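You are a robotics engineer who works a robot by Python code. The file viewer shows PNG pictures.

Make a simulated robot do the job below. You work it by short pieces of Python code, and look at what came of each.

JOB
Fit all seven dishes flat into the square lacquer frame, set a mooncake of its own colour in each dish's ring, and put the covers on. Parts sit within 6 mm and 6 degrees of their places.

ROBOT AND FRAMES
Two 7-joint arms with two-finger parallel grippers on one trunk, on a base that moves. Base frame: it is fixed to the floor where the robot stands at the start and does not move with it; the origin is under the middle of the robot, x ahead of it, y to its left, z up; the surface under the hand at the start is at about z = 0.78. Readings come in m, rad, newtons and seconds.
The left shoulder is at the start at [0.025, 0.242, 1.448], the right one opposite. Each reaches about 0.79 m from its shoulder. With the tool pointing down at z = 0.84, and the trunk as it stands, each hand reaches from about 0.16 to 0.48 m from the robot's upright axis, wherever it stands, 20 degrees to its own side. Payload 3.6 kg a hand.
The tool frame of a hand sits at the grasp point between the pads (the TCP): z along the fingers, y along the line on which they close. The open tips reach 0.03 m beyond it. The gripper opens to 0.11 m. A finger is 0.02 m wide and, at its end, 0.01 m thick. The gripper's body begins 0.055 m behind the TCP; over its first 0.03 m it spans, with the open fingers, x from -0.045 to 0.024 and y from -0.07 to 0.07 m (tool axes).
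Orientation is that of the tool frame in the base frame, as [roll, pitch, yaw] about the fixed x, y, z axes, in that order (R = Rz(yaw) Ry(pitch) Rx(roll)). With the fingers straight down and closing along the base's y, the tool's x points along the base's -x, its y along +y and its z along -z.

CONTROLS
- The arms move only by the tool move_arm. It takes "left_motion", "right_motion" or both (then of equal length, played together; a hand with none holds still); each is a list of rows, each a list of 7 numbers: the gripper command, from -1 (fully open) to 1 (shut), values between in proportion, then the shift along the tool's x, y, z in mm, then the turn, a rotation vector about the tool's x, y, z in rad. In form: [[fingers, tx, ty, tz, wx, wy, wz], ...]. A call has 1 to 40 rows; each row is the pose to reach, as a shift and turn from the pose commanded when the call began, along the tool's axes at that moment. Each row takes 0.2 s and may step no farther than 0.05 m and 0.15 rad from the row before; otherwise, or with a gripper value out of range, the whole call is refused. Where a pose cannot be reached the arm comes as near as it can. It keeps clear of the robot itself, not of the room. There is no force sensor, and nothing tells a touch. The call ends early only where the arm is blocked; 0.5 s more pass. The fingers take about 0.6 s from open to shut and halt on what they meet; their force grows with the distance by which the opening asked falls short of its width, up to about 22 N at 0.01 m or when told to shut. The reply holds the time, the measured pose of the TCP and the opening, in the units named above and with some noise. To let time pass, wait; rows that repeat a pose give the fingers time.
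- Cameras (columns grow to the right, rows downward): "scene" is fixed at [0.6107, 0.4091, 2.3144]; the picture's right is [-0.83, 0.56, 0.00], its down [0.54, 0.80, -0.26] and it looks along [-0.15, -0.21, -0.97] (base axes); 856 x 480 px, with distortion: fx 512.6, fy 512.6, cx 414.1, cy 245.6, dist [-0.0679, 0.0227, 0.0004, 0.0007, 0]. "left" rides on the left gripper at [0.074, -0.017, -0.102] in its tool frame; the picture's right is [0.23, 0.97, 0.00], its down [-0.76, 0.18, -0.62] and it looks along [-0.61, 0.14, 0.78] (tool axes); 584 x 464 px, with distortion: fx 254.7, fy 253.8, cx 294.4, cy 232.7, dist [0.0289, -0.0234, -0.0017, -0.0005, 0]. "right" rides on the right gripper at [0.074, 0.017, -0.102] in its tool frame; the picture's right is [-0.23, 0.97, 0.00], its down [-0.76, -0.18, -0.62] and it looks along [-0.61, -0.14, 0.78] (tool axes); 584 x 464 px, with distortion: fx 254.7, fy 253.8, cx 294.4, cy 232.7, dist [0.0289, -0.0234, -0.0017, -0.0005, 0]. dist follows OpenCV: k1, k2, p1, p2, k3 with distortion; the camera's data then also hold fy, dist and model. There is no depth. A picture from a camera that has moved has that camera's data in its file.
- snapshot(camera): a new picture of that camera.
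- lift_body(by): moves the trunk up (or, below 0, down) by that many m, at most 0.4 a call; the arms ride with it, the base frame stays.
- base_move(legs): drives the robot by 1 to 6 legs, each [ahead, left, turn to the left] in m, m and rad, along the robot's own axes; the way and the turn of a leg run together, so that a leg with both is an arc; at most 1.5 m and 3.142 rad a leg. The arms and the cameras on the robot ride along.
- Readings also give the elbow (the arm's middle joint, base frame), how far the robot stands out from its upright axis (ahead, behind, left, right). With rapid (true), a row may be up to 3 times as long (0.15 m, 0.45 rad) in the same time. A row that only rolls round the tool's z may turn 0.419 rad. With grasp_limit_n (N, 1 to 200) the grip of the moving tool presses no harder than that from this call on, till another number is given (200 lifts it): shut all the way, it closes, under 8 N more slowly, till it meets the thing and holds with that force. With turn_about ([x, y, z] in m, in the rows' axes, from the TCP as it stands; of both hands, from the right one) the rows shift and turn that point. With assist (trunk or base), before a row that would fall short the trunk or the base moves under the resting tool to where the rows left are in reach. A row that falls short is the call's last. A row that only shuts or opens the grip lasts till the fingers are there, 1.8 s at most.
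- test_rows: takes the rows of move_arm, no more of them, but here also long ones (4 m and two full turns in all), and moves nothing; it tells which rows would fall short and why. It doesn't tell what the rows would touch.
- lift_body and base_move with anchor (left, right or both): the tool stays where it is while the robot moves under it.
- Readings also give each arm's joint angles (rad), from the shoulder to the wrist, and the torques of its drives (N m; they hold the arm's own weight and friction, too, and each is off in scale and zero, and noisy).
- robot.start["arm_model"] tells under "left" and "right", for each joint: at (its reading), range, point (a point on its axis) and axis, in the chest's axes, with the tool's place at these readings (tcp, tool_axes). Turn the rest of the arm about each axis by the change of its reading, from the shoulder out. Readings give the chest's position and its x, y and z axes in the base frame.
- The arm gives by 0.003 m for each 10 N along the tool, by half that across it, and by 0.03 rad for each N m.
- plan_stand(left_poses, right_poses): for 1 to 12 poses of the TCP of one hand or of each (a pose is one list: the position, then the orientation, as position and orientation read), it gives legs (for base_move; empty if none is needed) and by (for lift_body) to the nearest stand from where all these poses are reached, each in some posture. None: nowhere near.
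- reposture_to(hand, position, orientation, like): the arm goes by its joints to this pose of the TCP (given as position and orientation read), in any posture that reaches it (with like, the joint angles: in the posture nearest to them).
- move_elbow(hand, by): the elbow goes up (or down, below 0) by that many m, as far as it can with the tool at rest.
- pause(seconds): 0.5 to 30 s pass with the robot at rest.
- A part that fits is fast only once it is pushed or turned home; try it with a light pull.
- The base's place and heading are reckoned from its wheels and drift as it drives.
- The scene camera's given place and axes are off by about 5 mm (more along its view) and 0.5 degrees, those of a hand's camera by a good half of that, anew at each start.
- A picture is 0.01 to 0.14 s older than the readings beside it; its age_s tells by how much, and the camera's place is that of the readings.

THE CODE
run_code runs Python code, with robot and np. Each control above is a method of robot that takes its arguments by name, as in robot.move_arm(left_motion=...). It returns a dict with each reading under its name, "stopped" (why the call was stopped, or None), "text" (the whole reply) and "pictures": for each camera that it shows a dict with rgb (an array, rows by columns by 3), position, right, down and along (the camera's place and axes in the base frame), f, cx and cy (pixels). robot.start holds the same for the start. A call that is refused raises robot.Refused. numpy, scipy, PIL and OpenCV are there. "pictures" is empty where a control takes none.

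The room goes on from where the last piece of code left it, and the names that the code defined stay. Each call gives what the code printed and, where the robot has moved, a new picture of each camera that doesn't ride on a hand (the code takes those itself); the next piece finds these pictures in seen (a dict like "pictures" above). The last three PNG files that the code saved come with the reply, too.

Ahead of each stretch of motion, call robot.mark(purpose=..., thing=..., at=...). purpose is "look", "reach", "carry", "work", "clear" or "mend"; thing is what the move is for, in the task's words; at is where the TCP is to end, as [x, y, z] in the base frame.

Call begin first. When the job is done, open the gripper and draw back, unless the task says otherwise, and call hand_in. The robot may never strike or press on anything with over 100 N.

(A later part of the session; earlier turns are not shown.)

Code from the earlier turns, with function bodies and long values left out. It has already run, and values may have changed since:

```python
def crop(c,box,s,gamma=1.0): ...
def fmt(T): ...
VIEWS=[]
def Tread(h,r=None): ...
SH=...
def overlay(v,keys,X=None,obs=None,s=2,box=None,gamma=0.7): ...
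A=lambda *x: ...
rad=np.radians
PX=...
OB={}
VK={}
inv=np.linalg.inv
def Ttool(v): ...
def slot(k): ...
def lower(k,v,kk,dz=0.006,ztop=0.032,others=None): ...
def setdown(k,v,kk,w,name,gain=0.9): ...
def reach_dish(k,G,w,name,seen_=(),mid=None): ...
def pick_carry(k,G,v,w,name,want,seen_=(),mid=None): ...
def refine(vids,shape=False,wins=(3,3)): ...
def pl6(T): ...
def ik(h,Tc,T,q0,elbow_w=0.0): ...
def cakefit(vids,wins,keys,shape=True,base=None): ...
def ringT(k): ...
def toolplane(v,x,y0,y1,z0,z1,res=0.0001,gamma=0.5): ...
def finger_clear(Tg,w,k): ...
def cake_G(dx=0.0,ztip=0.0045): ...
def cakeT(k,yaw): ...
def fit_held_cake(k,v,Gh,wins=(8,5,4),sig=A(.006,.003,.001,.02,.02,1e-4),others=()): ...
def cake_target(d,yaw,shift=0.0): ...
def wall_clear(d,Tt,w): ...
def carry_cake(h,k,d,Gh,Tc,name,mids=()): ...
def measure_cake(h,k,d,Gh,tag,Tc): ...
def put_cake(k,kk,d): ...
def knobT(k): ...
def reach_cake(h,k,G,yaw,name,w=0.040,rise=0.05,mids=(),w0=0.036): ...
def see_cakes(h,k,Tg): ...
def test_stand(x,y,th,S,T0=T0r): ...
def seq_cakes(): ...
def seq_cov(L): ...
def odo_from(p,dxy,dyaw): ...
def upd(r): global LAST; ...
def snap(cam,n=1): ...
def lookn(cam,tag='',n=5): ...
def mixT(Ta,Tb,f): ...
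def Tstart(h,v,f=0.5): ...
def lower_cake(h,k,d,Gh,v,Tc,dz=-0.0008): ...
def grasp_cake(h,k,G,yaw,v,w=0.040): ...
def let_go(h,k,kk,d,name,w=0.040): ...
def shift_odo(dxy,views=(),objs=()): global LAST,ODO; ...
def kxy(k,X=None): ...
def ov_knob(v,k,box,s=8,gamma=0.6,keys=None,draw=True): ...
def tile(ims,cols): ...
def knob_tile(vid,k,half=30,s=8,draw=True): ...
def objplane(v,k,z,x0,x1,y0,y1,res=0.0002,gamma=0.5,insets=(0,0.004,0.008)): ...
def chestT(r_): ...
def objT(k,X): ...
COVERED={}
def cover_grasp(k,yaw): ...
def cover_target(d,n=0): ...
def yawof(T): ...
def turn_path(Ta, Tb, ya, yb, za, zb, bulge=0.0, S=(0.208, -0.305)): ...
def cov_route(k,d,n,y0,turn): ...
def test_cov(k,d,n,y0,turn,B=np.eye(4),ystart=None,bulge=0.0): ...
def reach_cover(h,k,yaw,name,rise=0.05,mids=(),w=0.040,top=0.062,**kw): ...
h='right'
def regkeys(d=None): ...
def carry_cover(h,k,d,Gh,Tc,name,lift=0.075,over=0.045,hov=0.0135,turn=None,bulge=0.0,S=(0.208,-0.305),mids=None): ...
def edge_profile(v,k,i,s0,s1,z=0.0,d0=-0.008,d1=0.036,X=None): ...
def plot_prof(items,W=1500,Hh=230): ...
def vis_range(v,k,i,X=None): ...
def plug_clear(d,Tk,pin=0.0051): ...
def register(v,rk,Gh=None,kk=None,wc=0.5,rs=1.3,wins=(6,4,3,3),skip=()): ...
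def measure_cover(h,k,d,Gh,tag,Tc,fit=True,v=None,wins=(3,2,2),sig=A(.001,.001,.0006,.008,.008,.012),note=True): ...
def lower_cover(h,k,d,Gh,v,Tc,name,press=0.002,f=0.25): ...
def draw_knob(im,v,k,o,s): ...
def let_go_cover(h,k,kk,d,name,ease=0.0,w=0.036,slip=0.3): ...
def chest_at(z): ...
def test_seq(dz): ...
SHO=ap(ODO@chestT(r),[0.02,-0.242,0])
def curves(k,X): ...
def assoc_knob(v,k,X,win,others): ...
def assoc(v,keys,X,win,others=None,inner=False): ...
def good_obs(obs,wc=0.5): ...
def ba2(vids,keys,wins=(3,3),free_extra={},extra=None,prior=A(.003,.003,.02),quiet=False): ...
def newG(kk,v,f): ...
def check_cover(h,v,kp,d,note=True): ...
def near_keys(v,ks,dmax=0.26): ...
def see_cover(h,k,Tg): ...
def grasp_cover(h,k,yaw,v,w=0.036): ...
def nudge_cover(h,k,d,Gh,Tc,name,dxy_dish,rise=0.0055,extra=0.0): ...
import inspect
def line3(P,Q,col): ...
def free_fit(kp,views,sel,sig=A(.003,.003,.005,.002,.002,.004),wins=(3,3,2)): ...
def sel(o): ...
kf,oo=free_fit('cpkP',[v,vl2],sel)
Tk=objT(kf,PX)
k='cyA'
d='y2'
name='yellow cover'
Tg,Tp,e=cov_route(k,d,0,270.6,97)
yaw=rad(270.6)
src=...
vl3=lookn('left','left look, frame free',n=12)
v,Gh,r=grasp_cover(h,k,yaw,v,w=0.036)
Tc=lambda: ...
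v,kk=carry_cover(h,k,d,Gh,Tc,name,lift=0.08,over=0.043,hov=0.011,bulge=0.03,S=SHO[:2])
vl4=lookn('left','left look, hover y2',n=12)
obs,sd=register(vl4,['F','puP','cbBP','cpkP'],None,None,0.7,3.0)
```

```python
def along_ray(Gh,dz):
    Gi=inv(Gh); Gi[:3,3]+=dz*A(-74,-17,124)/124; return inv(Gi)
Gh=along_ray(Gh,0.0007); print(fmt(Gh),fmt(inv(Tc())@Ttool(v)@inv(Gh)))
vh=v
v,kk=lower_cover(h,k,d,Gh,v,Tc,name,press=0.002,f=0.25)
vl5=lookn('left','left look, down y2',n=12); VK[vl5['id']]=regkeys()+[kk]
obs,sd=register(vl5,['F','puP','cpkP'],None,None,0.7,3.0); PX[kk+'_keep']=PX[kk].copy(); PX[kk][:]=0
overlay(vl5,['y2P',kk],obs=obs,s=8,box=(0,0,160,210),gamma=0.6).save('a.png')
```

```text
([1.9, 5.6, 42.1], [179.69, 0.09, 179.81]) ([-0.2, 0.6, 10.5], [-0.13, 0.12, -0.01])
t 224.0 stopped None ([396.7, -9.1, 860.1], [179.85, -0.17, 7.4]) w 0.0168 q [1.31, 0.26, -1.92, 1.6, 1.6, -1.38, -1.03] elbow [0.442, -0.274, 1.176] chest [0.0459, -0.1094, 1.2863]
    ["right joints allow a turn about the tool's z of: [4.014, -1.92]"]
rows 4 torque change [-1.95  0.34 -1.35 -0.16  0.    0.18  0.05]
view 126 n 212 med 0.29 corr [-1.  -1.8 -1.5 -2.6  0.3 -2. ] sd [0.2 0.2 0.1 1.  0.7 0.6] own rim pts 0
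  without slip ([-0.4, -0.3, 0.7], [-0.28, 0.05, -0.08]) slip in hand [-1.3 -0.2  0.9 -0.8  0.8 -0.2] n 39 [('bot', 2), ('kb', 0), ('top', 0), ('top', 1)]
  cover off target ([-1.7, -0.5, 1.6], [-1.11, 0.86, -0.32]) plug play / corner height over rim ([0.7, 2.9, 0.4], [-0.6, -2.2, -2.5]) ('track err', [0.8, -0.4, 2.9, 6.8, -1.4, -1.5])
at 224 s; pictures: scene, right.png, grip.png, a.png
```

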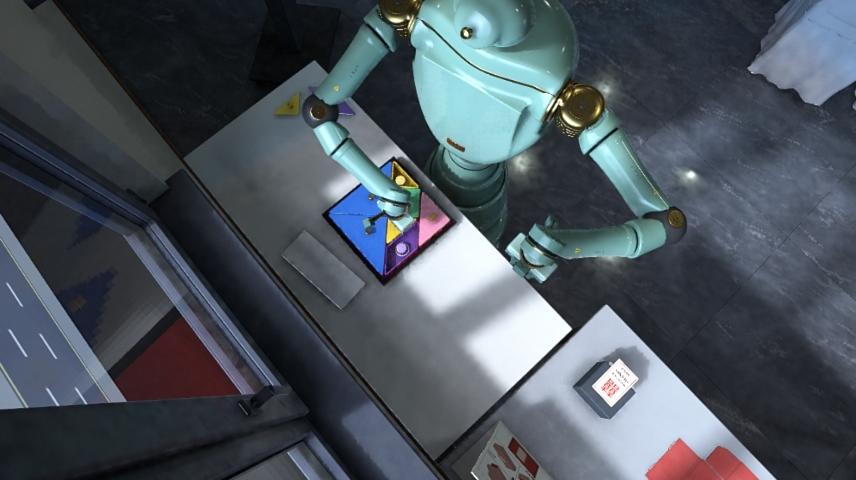

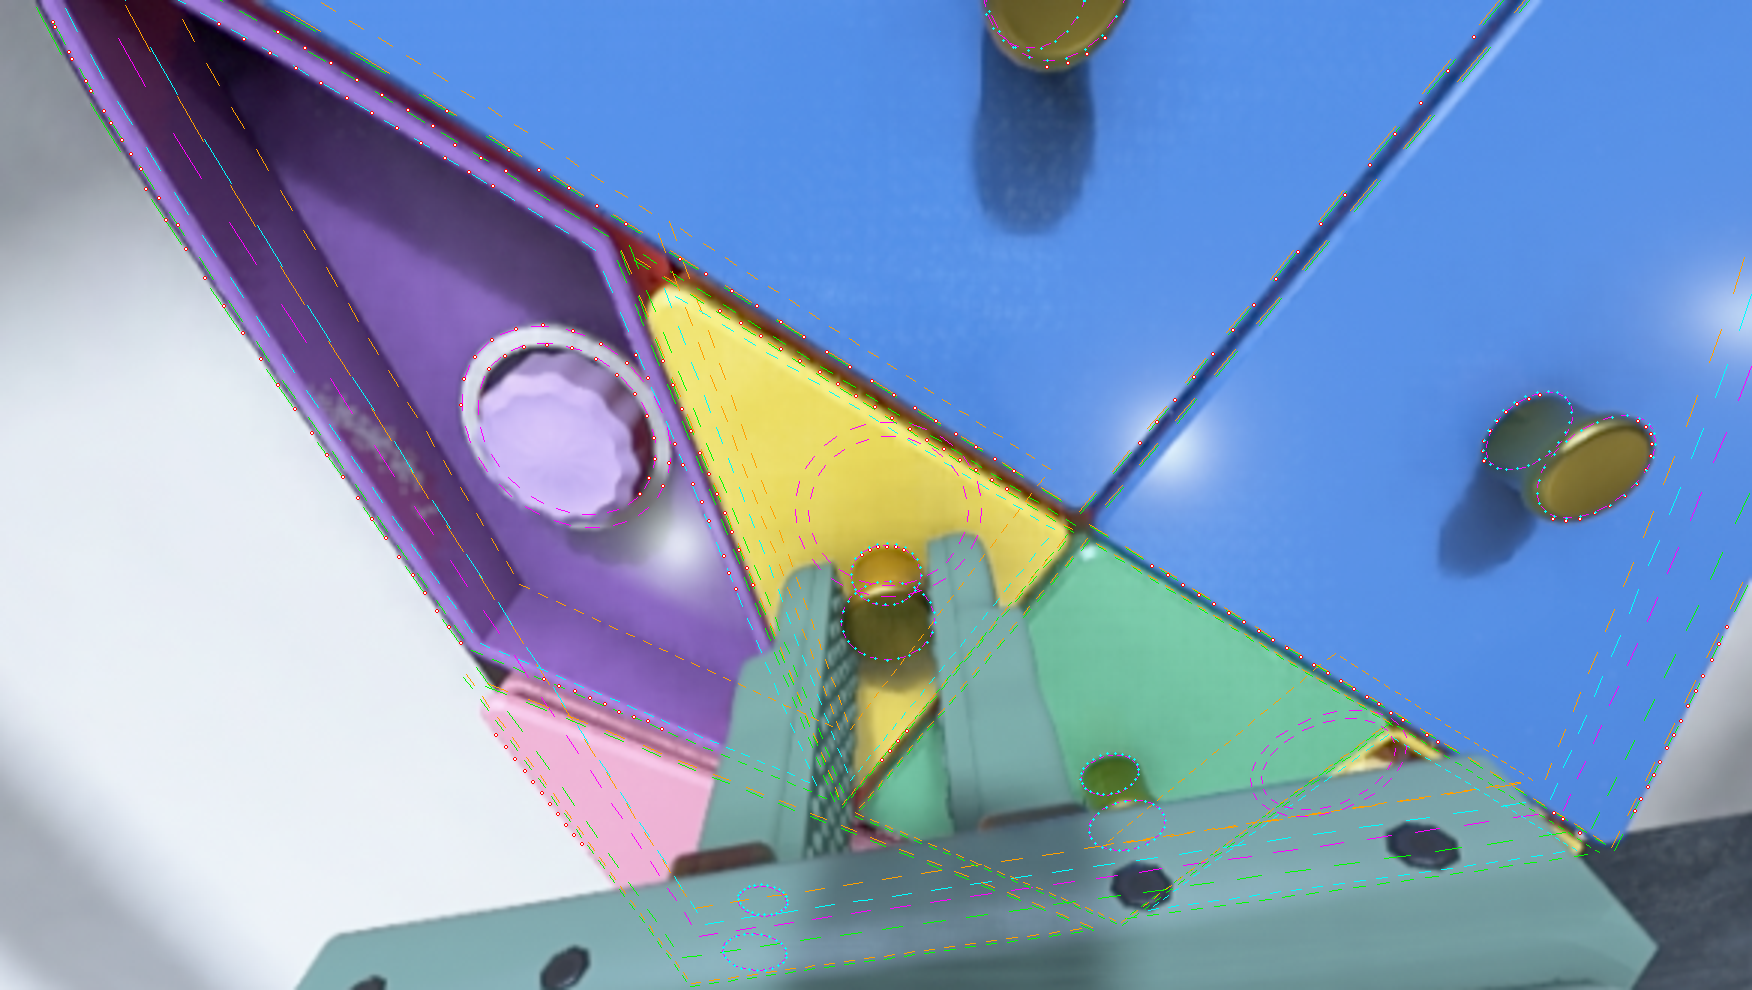

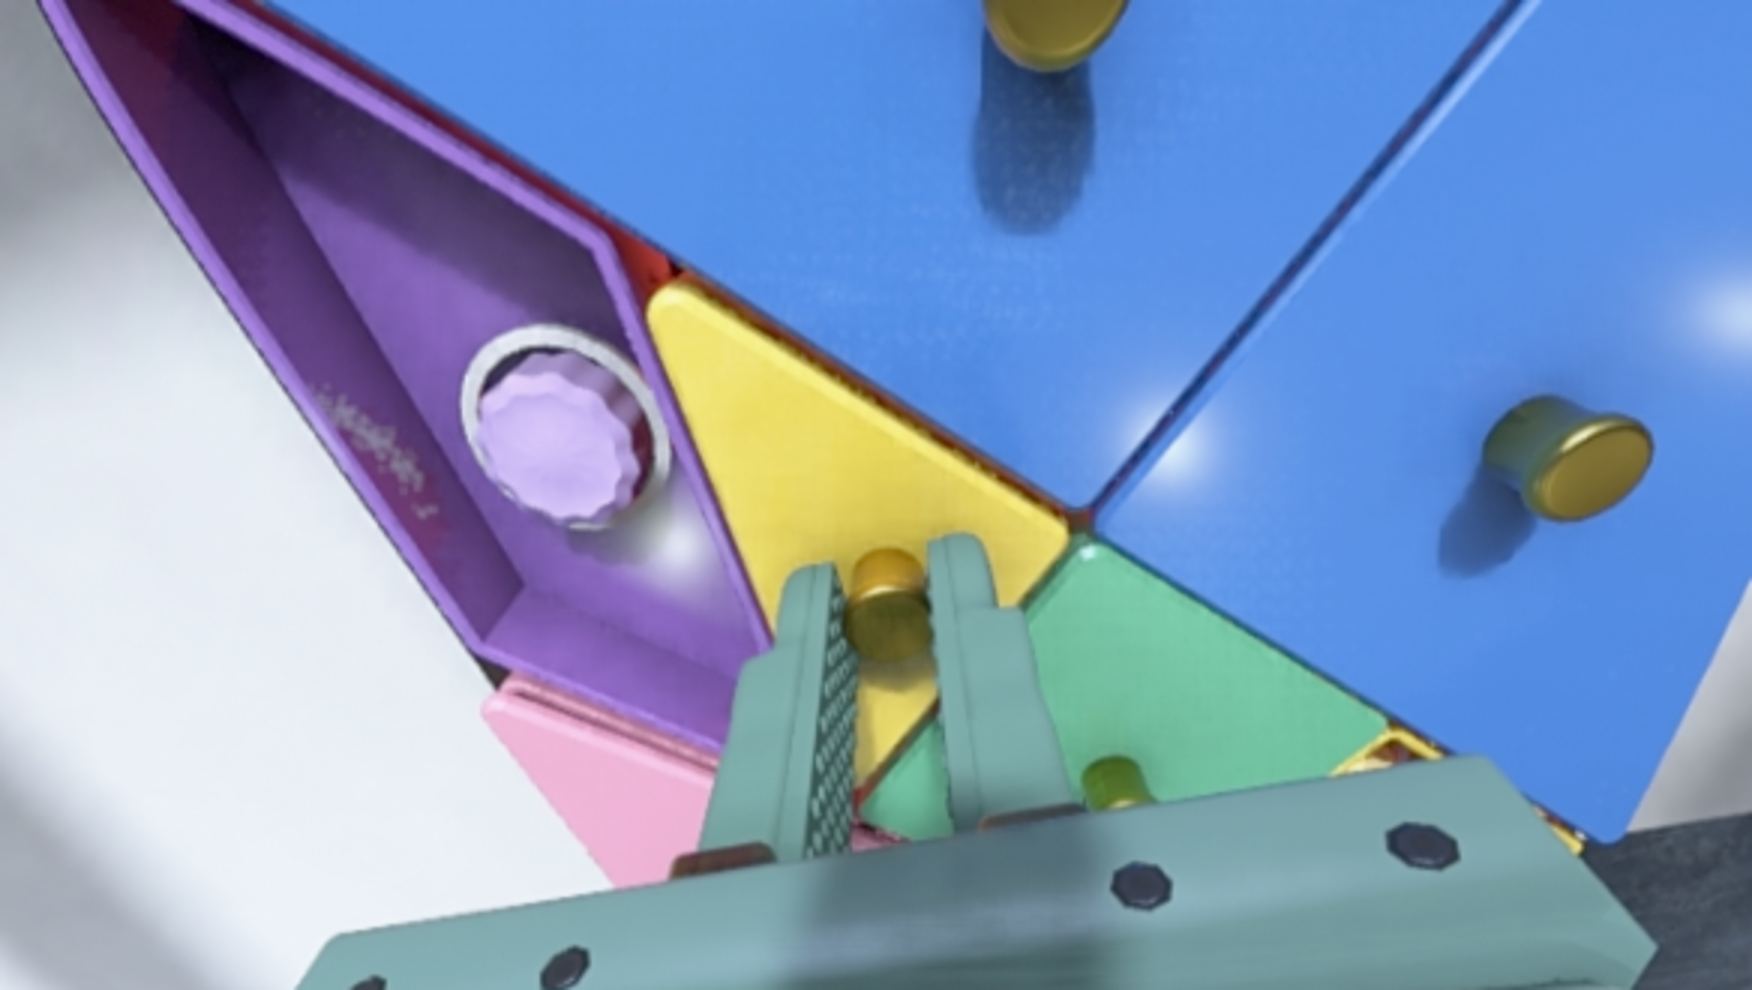

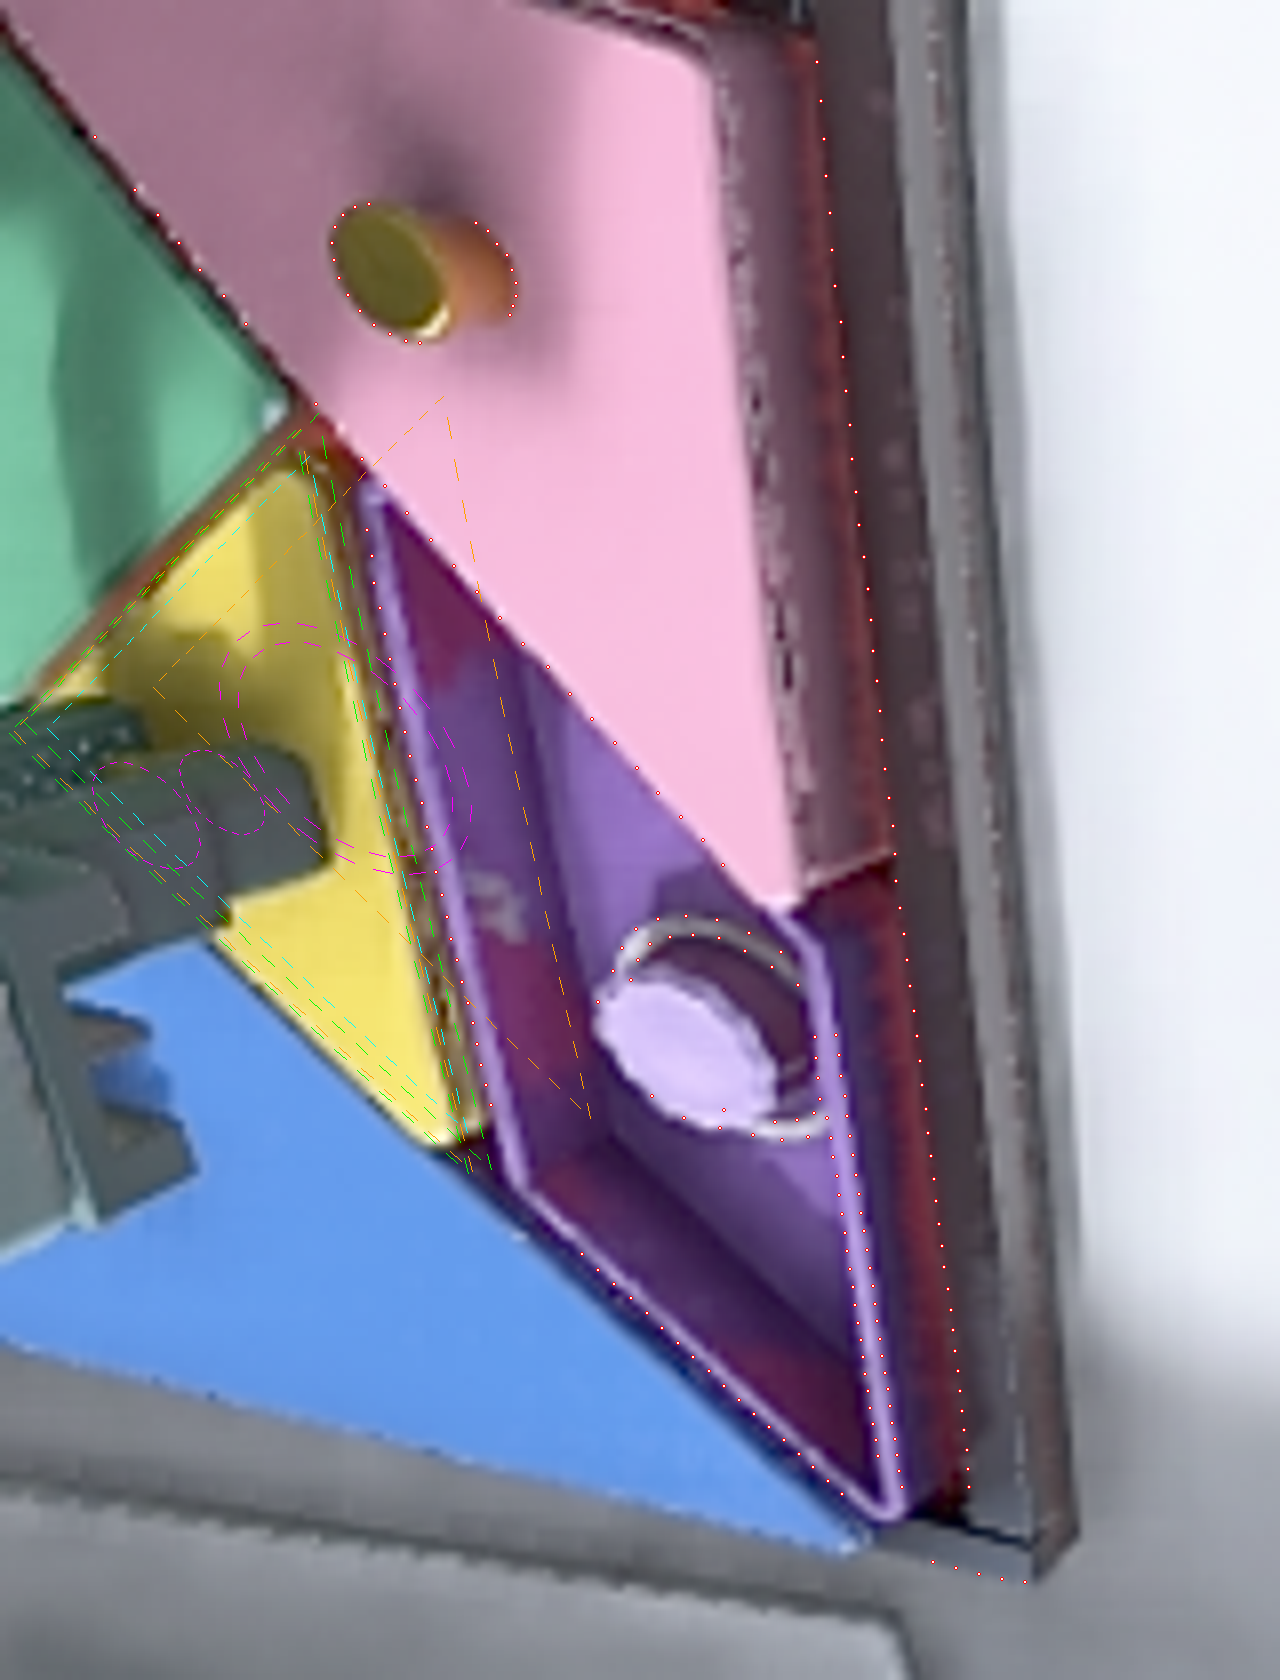

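```python
vd=v
v=let_go_cover(h,k,kk,d,name,ease=0.0015,w=0.036,slip=0.0)
tile([crop(vd,(140,60,400,300),3,0.7),crop(v,(140,60,400,300),3,0.7)],2).save('grip.png')
```

```text
t 224.7 stopped None ([396.3, -11.2, 858.4], [179.56, 0.29, 7.51]) w 0.0353 q [1.31, 0.26, -1.92, 1.59, 1.61, -1.38, -1.04] elbow [0.44, -0.268, 1.172] chest [0.0462, -0.1092, 1.2862]
    ["right joints allow a turn about the tool's z of: [4.014, -1.92]"]
view 128 ([396.0, -12.4, 858.5], [179.53, 0.33, 7.41]) as set ([1.1, 1.9, 1.4], [-3.4, -3.4, -3.4]) edge resid [(('top', 0), 0.96), (('top', 1), -0.32), (('kt', 0), -0.5), (('kb', 0), -0.5)] ('track err', [0.6, -0.8, -0.3, -1.3, 2.5, -1.2])
at 225 s; pictures: scene, rel.png, grip.png
```

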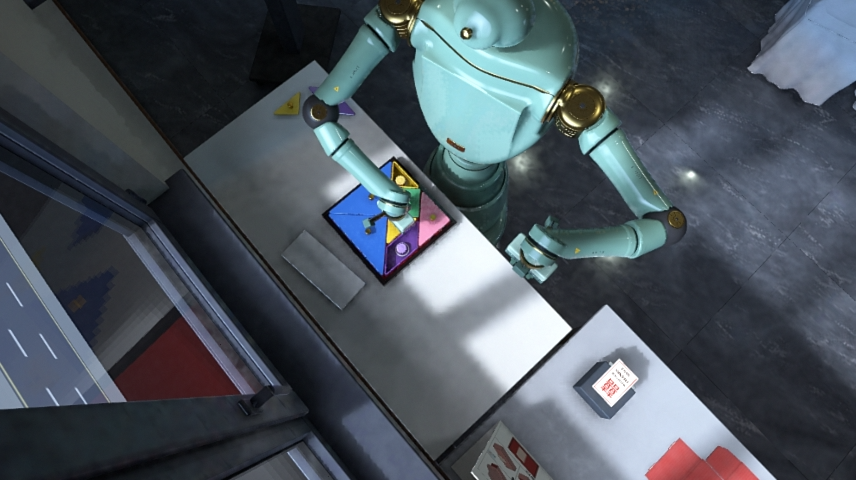

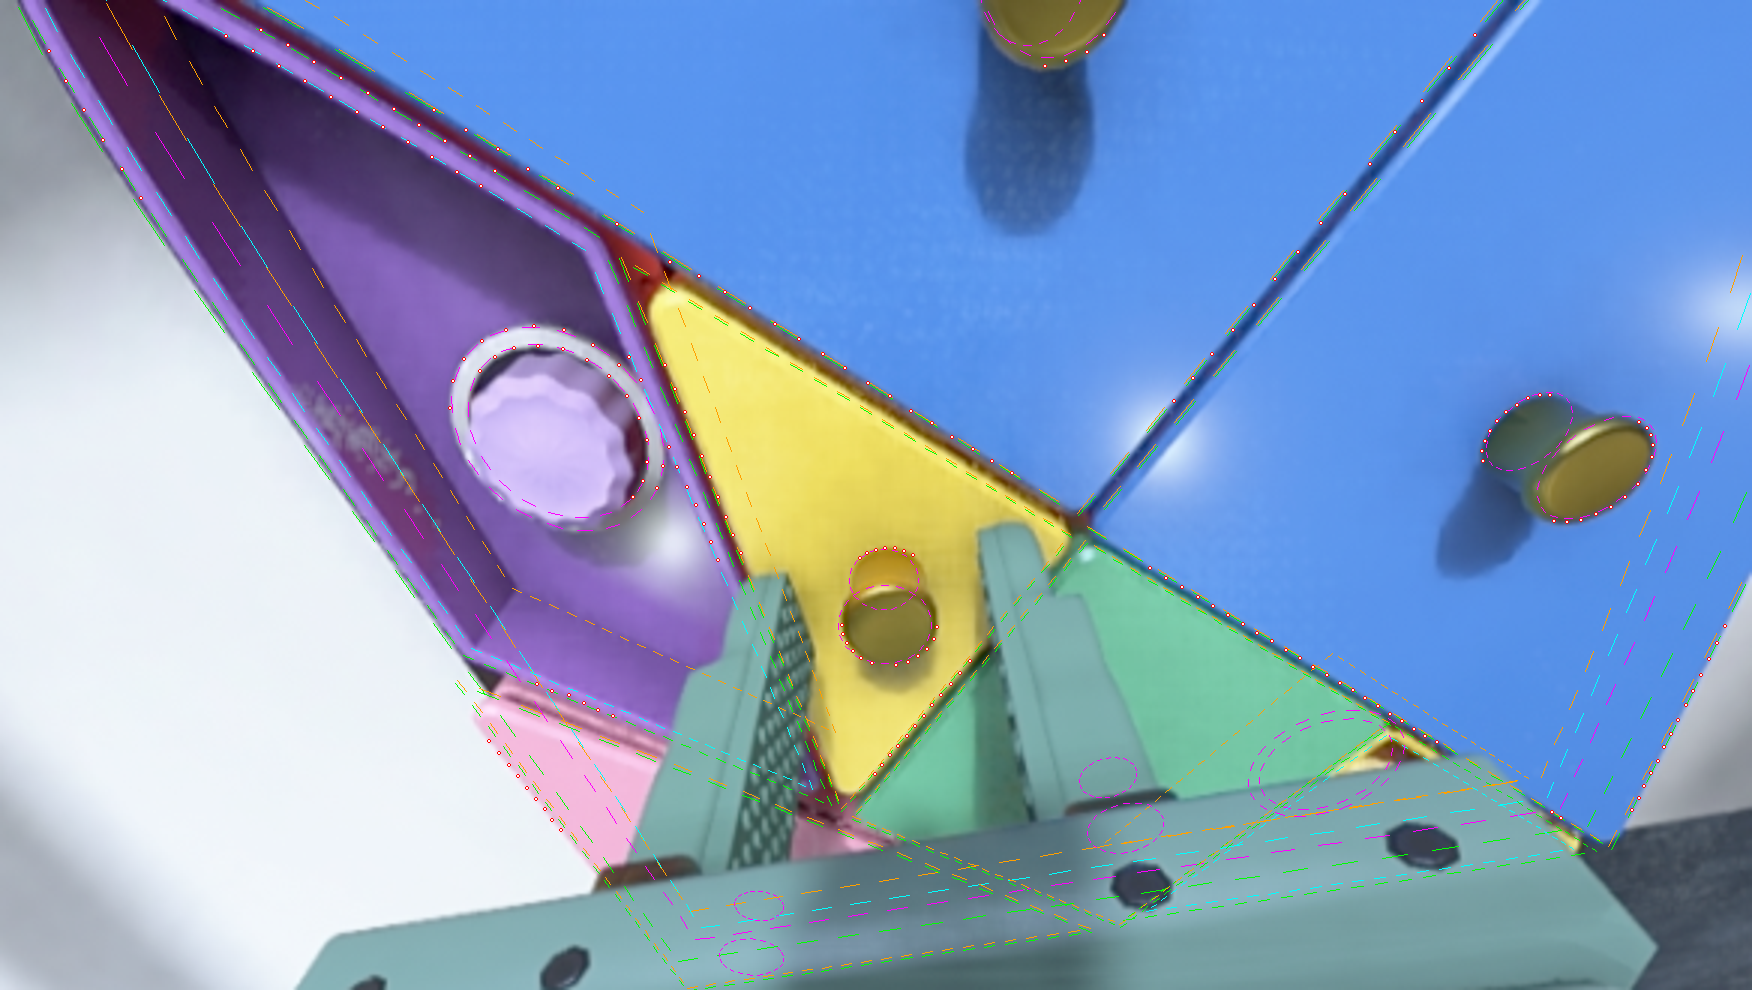

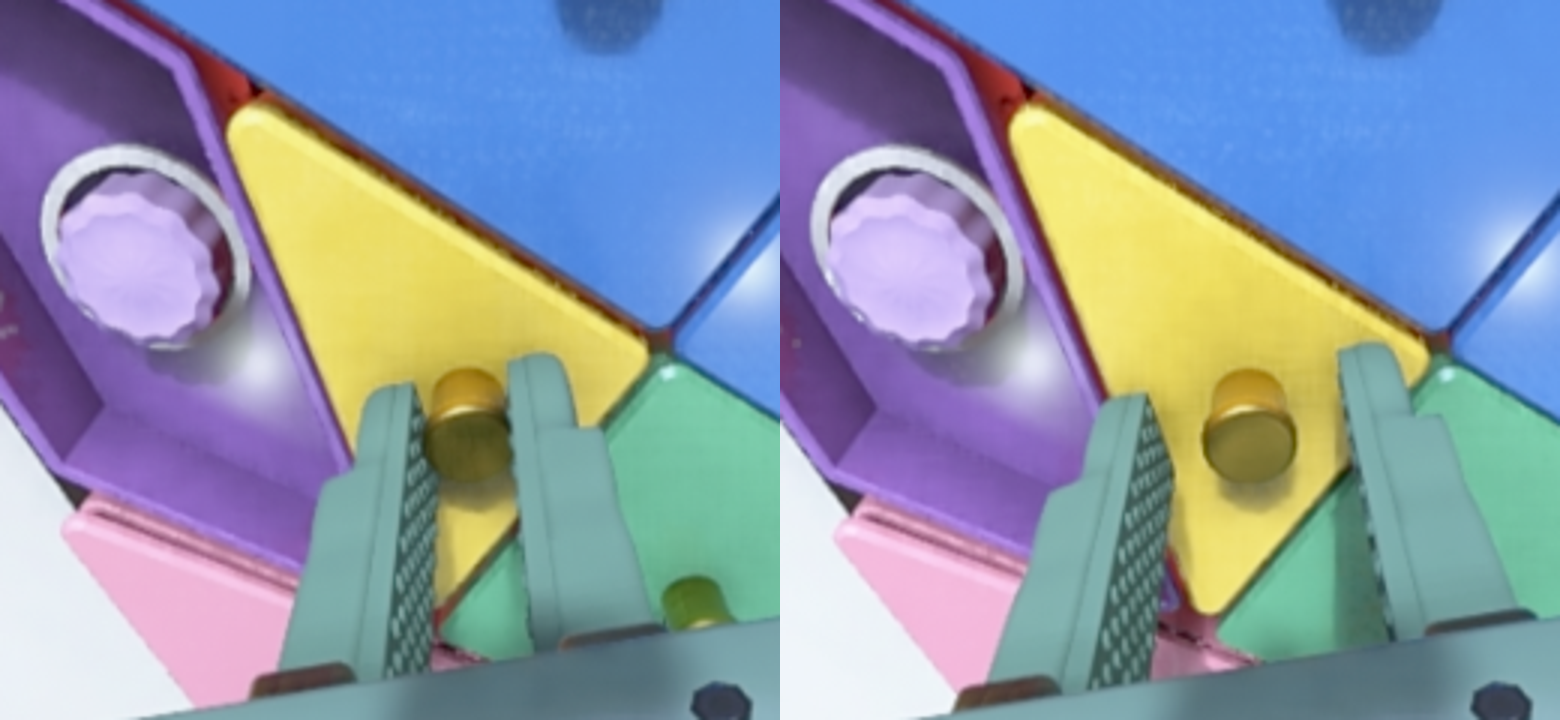

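```python
vl6=lookn('left','left look, released y2',n=12); VK[vl6['id']]=regkeys()
obs,sd=register(vl6,['F','puP','cpkP'],None,None,0.7,3.0)
tile([crop(vl5,(0,40,90,160),10,0.6),crop(vl6,(0,40,90,160),10,0.6)],2).save('a.png')
overlay(vl6,['y2P','cyAP'],s=12,box=(0,40,90,160),gamma=0.6).save('b.png')
```

```text
at 225 s; pictures: a.png, b.png
```

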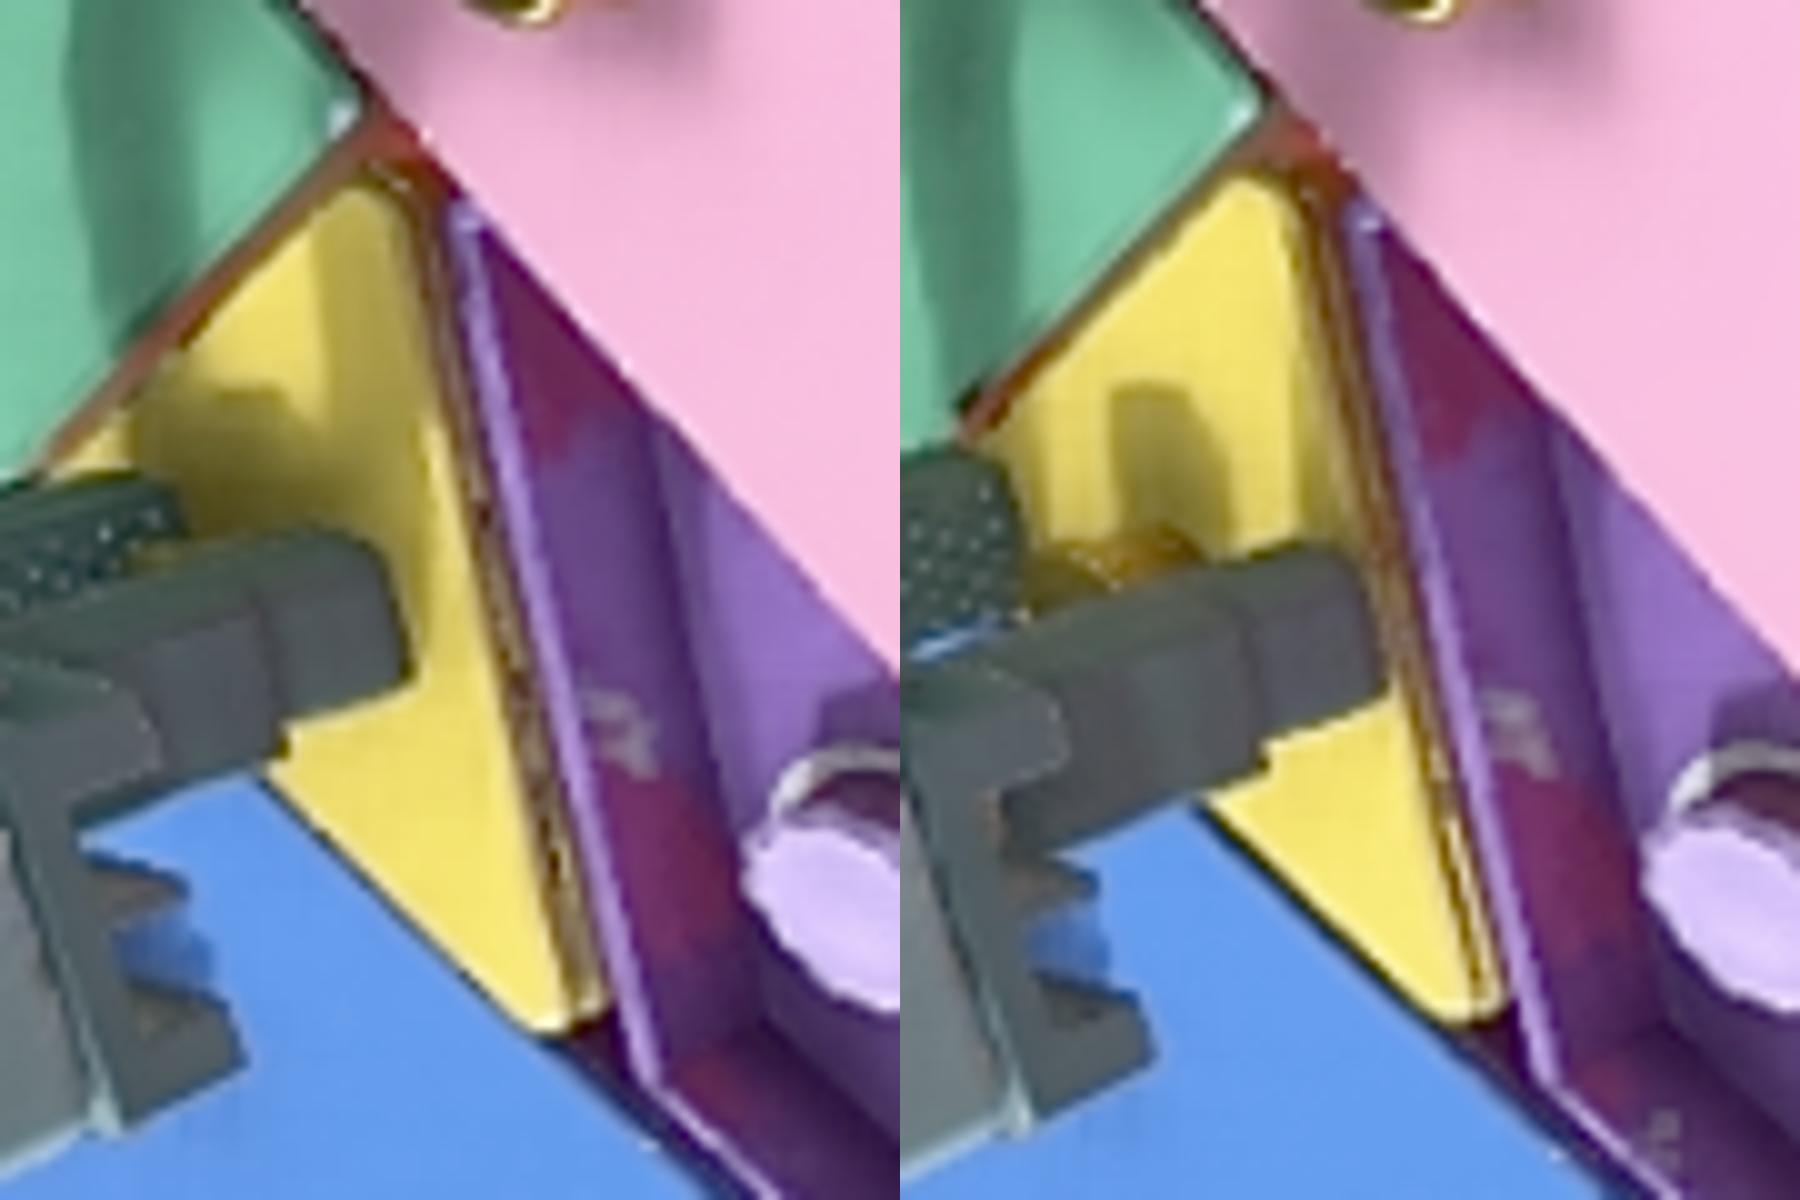

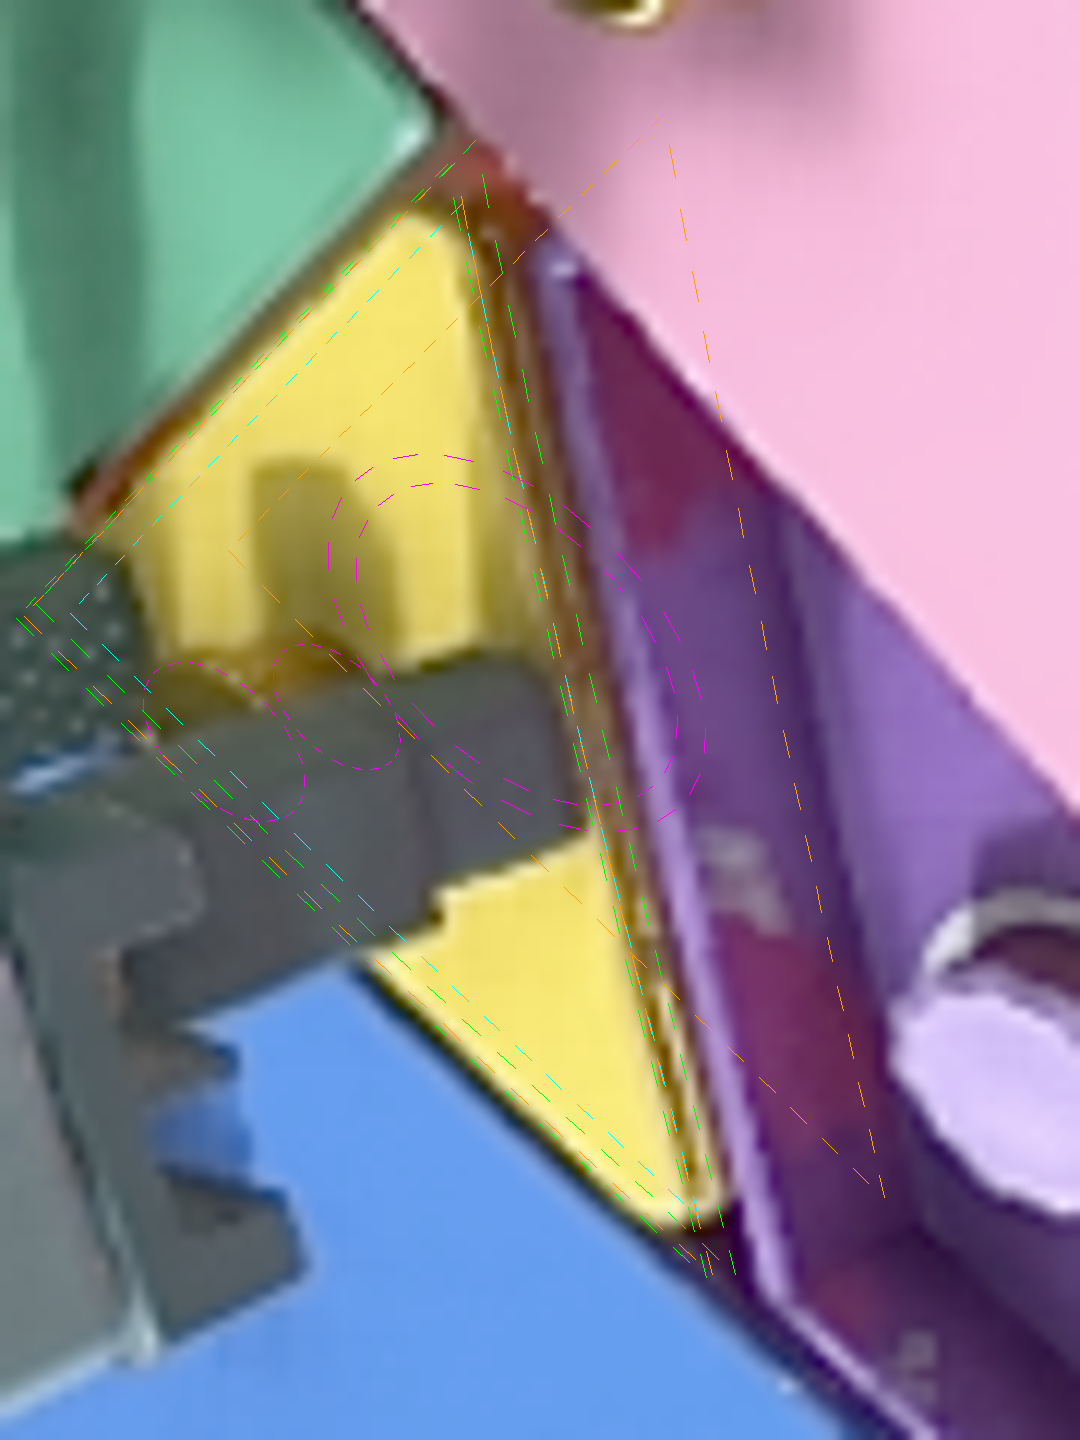

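```python
res=[]
for w in VIEWS[99:]:
    if w['cam']!='right' or not VK.get(w['id']): continue
    for kp in COVERED.values():
        if kp not in VK[w['id']]: continue
        nV=len(SH[OB[kp]['shape']])
        for i in range(nV):
            ds,pr,D,Z=edge_profile(w,kp,i,0.4,0.6,z=0.004)
            if D/Z>0.3:
                try: rg=vis_range(w,kp,i)
                except Exception as e: rg=str(e)
                res.append((w['id'],kp,i,round(D,3),round(Z,3),round(D/Z,2),rg))
for x in res: print(x)
```

```text
(102, 'cgrP', 1, np.float64(0.097), np.float64(0.15), np.float64(0.65), (np.float64(0.18), np.float64(0.88)))
(103, 'cgrP', 1, np.float64(0.098), np.float64(0.14), np.float64(0.7), (np.float64(0.26), np.float64(0.88)))
(104, 'cgrP', 1, np.float64(0.099), np.float64(0.139), np.float64(0.71), (np.float64(0.28), np.float64(0.88)))
(105, 'cgrP', 1, np.float64(0.1), np.float64(0.326), np.float64(0.31), (np.float64(0.12), np.float64(0.88)))
(108, 'cgrP', 1, np.float64(0.121), np.float64(0.153), np.float64(0.79), (np.float64(0.68), np.float64(0.88)))
(109, 'cgrP', 1, np.float64(0.121), np.float64(0.141), np.float64(0.86), (np.float64(0.7), np.float64(0.88)))
(110, 'cgrP', 1, np.float64(0.122), np.float64(0.137), np.float64(0.89), (np.float64(0.8200000000000001), np.float64(0.88)))
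(113, 'cgrP', 3, np.float64(0.062), np.float64(0.152), np.float64(0.41), (np.float64(0.12), np.float64(0.88)))
(113, 'cbBP', 1, np.float64(0.157), np.float64(0.152), np.float64(1.03), (np.float64(0.52), np.float64(0.88)))
(113, 'cbBP', 2, np.float64(0.076), np.float64(0.152), np.float64(0.5), (np.float64(0.12), np.float64(0.54)))
(113, 'cbAP', 2, np.float64(0.156), np.float64(0.152), np.float64(1.03), (np.float64(0.12), np.float64(0.36)))
(114, 'cgrP', 3, np.float64(0.061), np.float64(0.143), np.float64(0.42), (np.float64(0.12), np.float64(0.88)))
(114, 'cbBP', 1, np.float64(0.156), np.float64(0.143), np.float64(1.09), (np.float64(0.5800000000000001), np.float64(0.88)))
(114, 'cbBP', 2, np.float64(0.078), np.float64(0.143), np.float64(0.55), (np.float64(0.12), np.float64(0.5)))
(114, 'cbAP', 2, np.float64(0.155), np.float64(0.143), np.float64(1.08), (np.float64(0.12), np.float64(0.32)))
(115, 'cgrP', 3, np.float64(0.06), np.float64(0.144), np.float64(0.42), (np.float64(0.12), np.float64(0.88)))
(115, 'cbBP', 1, np.float64(0.155), np.float64(0.144), np.float64(1.08), (np.float64(0.56), np.float64(0.88)))
(115, 'cbBP', 2, np.float64(0.077), np.float64(0.144), np.float64(0.54), (np.float64(0.12), np.float64(0.5)))
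(115, 'cbAP', 2, np.float64(0.155), np.float64(0.144), np.float64(1.08), (np.float64(0.12), np.float64(0.32)))
(118, 'cgrP', 3, np.float64(0.061), np.float64(0.143), np.float64(0.43), (np.float64(0.12), np.float64(0.88)))
(118, 'cbBP', 1, np.float64(0.156), np.float64(0.143), np.float64(1.09), (np.float64(0.64), np.float64(0.88)))
(118, 'cbBP', 2, np.float64(0.077), np.float64(0.143), np.float64(0.54), (np.float64(0.12), np.float64(0.5)))
(118, 'cbAP', 2, np.float64(0.155), np.float64(0.143), np.float64(1.09), (np.float64(0.12), np.float64(0.32)))
(124, 'cgrP', 2, np.float64(0.068), np.float64(0.15), np.float64(0.45), (np.float64(0.12), np.float64(0.18)))
(124, 'cbAP', 1, np.float64(0.066), np.float64(0.15), np.float64(0.44), (np.float64(0.54), np.float64(0.88)))
(124, 'cpkP', 0, np.float64(0.135), np.float64(0.15), np.float64(0.89), (np.float64(0.74), np.float64(0.88)))
(126, 'cgrP', 2, np.float64(0.069), np.float64(0.141), np.float64(0.49), None)
(126, 'cbAP', 1, np.float64(0.067), np.float64(0.141), np.float64(0.48), (np.float64(0.56), np.float64(0.88)))
(126, 'cpkP', 0, np.float64(0.134), np.float64(0.141), np.float64(0.96), (np.float64(0.76), np.float64(0.88)))
(128, 'cgrP', 2, np.float64(0.069), np.float64(0.139), np.float64(0.5), (np.float64(0.74), np.float64(0.88)))
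(128, 'cbAP', 1, np.float64(0.067), np.float64(0.139), np.float64(0.49), (np.float64(0.56), np.float64(0.88)))
(128, 'cpkP', 0, np.float64(0.134), np.float64(0.139), np.float64(0.97), (np.float64(0.8200000000000001), np.float64(0.88)))
at 225 s; pictures: none, as the robot has not moved
```

```python
items=[]
for vid,kp,i,s0,s1 in [(103,'cgrP',1,0.4,0.8),(102,'cgrP',1,0.4,0.8),(108,'cgrP',1,0.7,0.86),(124,'cpkP',0,0.77,0.9),(126,'cpkP',0,0.79,0.9),(118,'cpkP',2,0.3,0.6),(vl6['id'],'cpkP',1,0.2,0.8),(vl6['id'],'cyAP',0,0.7,0.9)]:
    items.append(('%d %s %d'%(vid,kp,i),edge_profile(VIEWS[vid],kp,i,s0,s1,z=0.0034,d0=-0.010,d1=0.014)))
plot_prof(items,W=1200,Hh=200).save('a.png')
tile([crop(VIEWS[103],(330,100,584,330),4,0.7),crop(VIEWS[124],(140,190,260,280),8,0.7)],2).save('b.png')
```

```text
at 225 s; pictures: a.png
```

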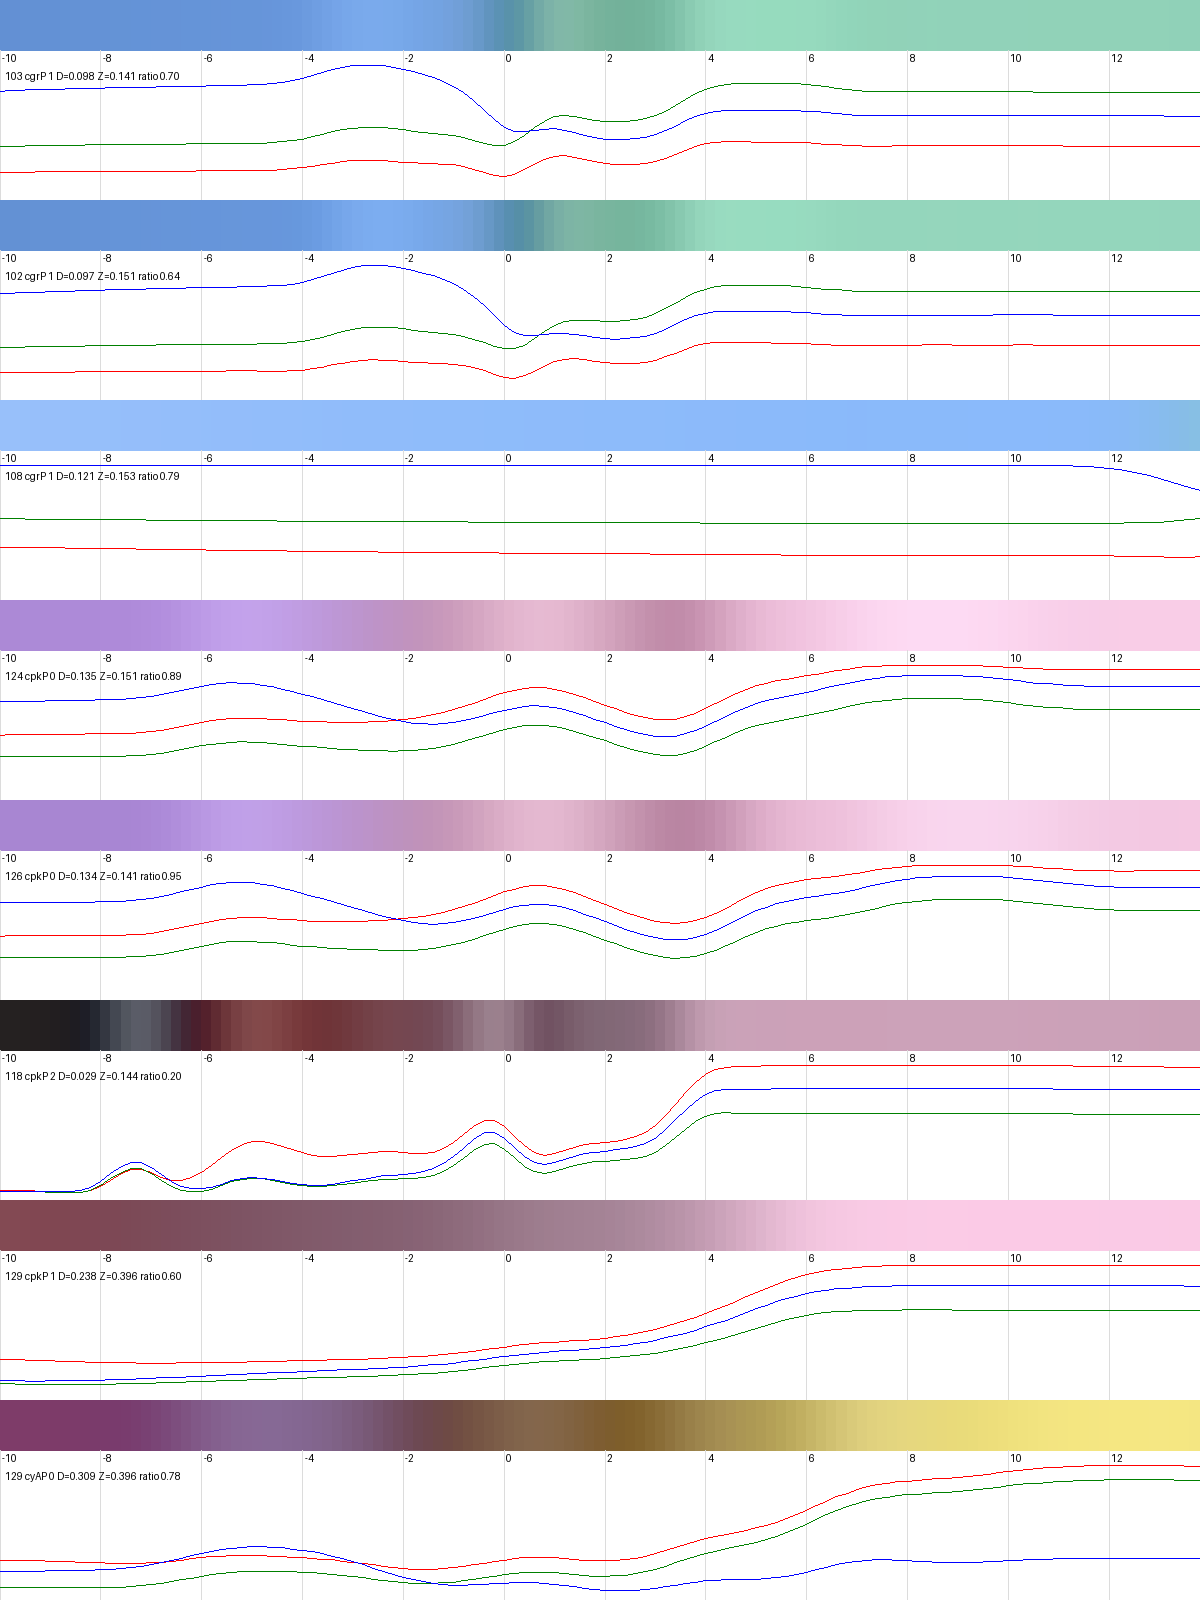

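```python
LVs=[w for w in VIEWS[117:] if w['cam']=='left']; print([w['id'] for w in LVs])
obs,sd=register(vl3,['F','y2P','puP','cpkP','cbBP'],None,None,0.7,3.0)
items=[]
for s0,s1 in [(0.08,0.2),(0.2,0.35),(0.35,0.5),(0.5,0.65),(0.65,0.8),(0.8,0.93)]:
    P_=[edge_profile(w,'cpkP',1,s0,s1,z=0.0034,d0=-0.006,d1=0.012) for w in LVs[1:]]
    items.append(('edge 1 s %.2f'%s0,(P_[0][0],np.mean([p[1] for p in P_],0),P_[0][2],P_[0][3])))
plot_prof(items,W=1200,Hh=220).save('a.png')
avg=dict(vl3); avg['rgb']=np.mean([w['rgb'] for w in (vl3,vl4,vl5,vl6)],0).astype(np.uint8)
crop(avg,(60,0,120,130),14,0.8).save('b.png')
tile([crop(VIEWS[i],(150,200,250,300),9,0.9) for i in (124,128)],2).save('c.png')
```

```text
[117, 119, 121, 125, 127, 129]
at 225 s; pictures: a.png, b.png, c.png
```

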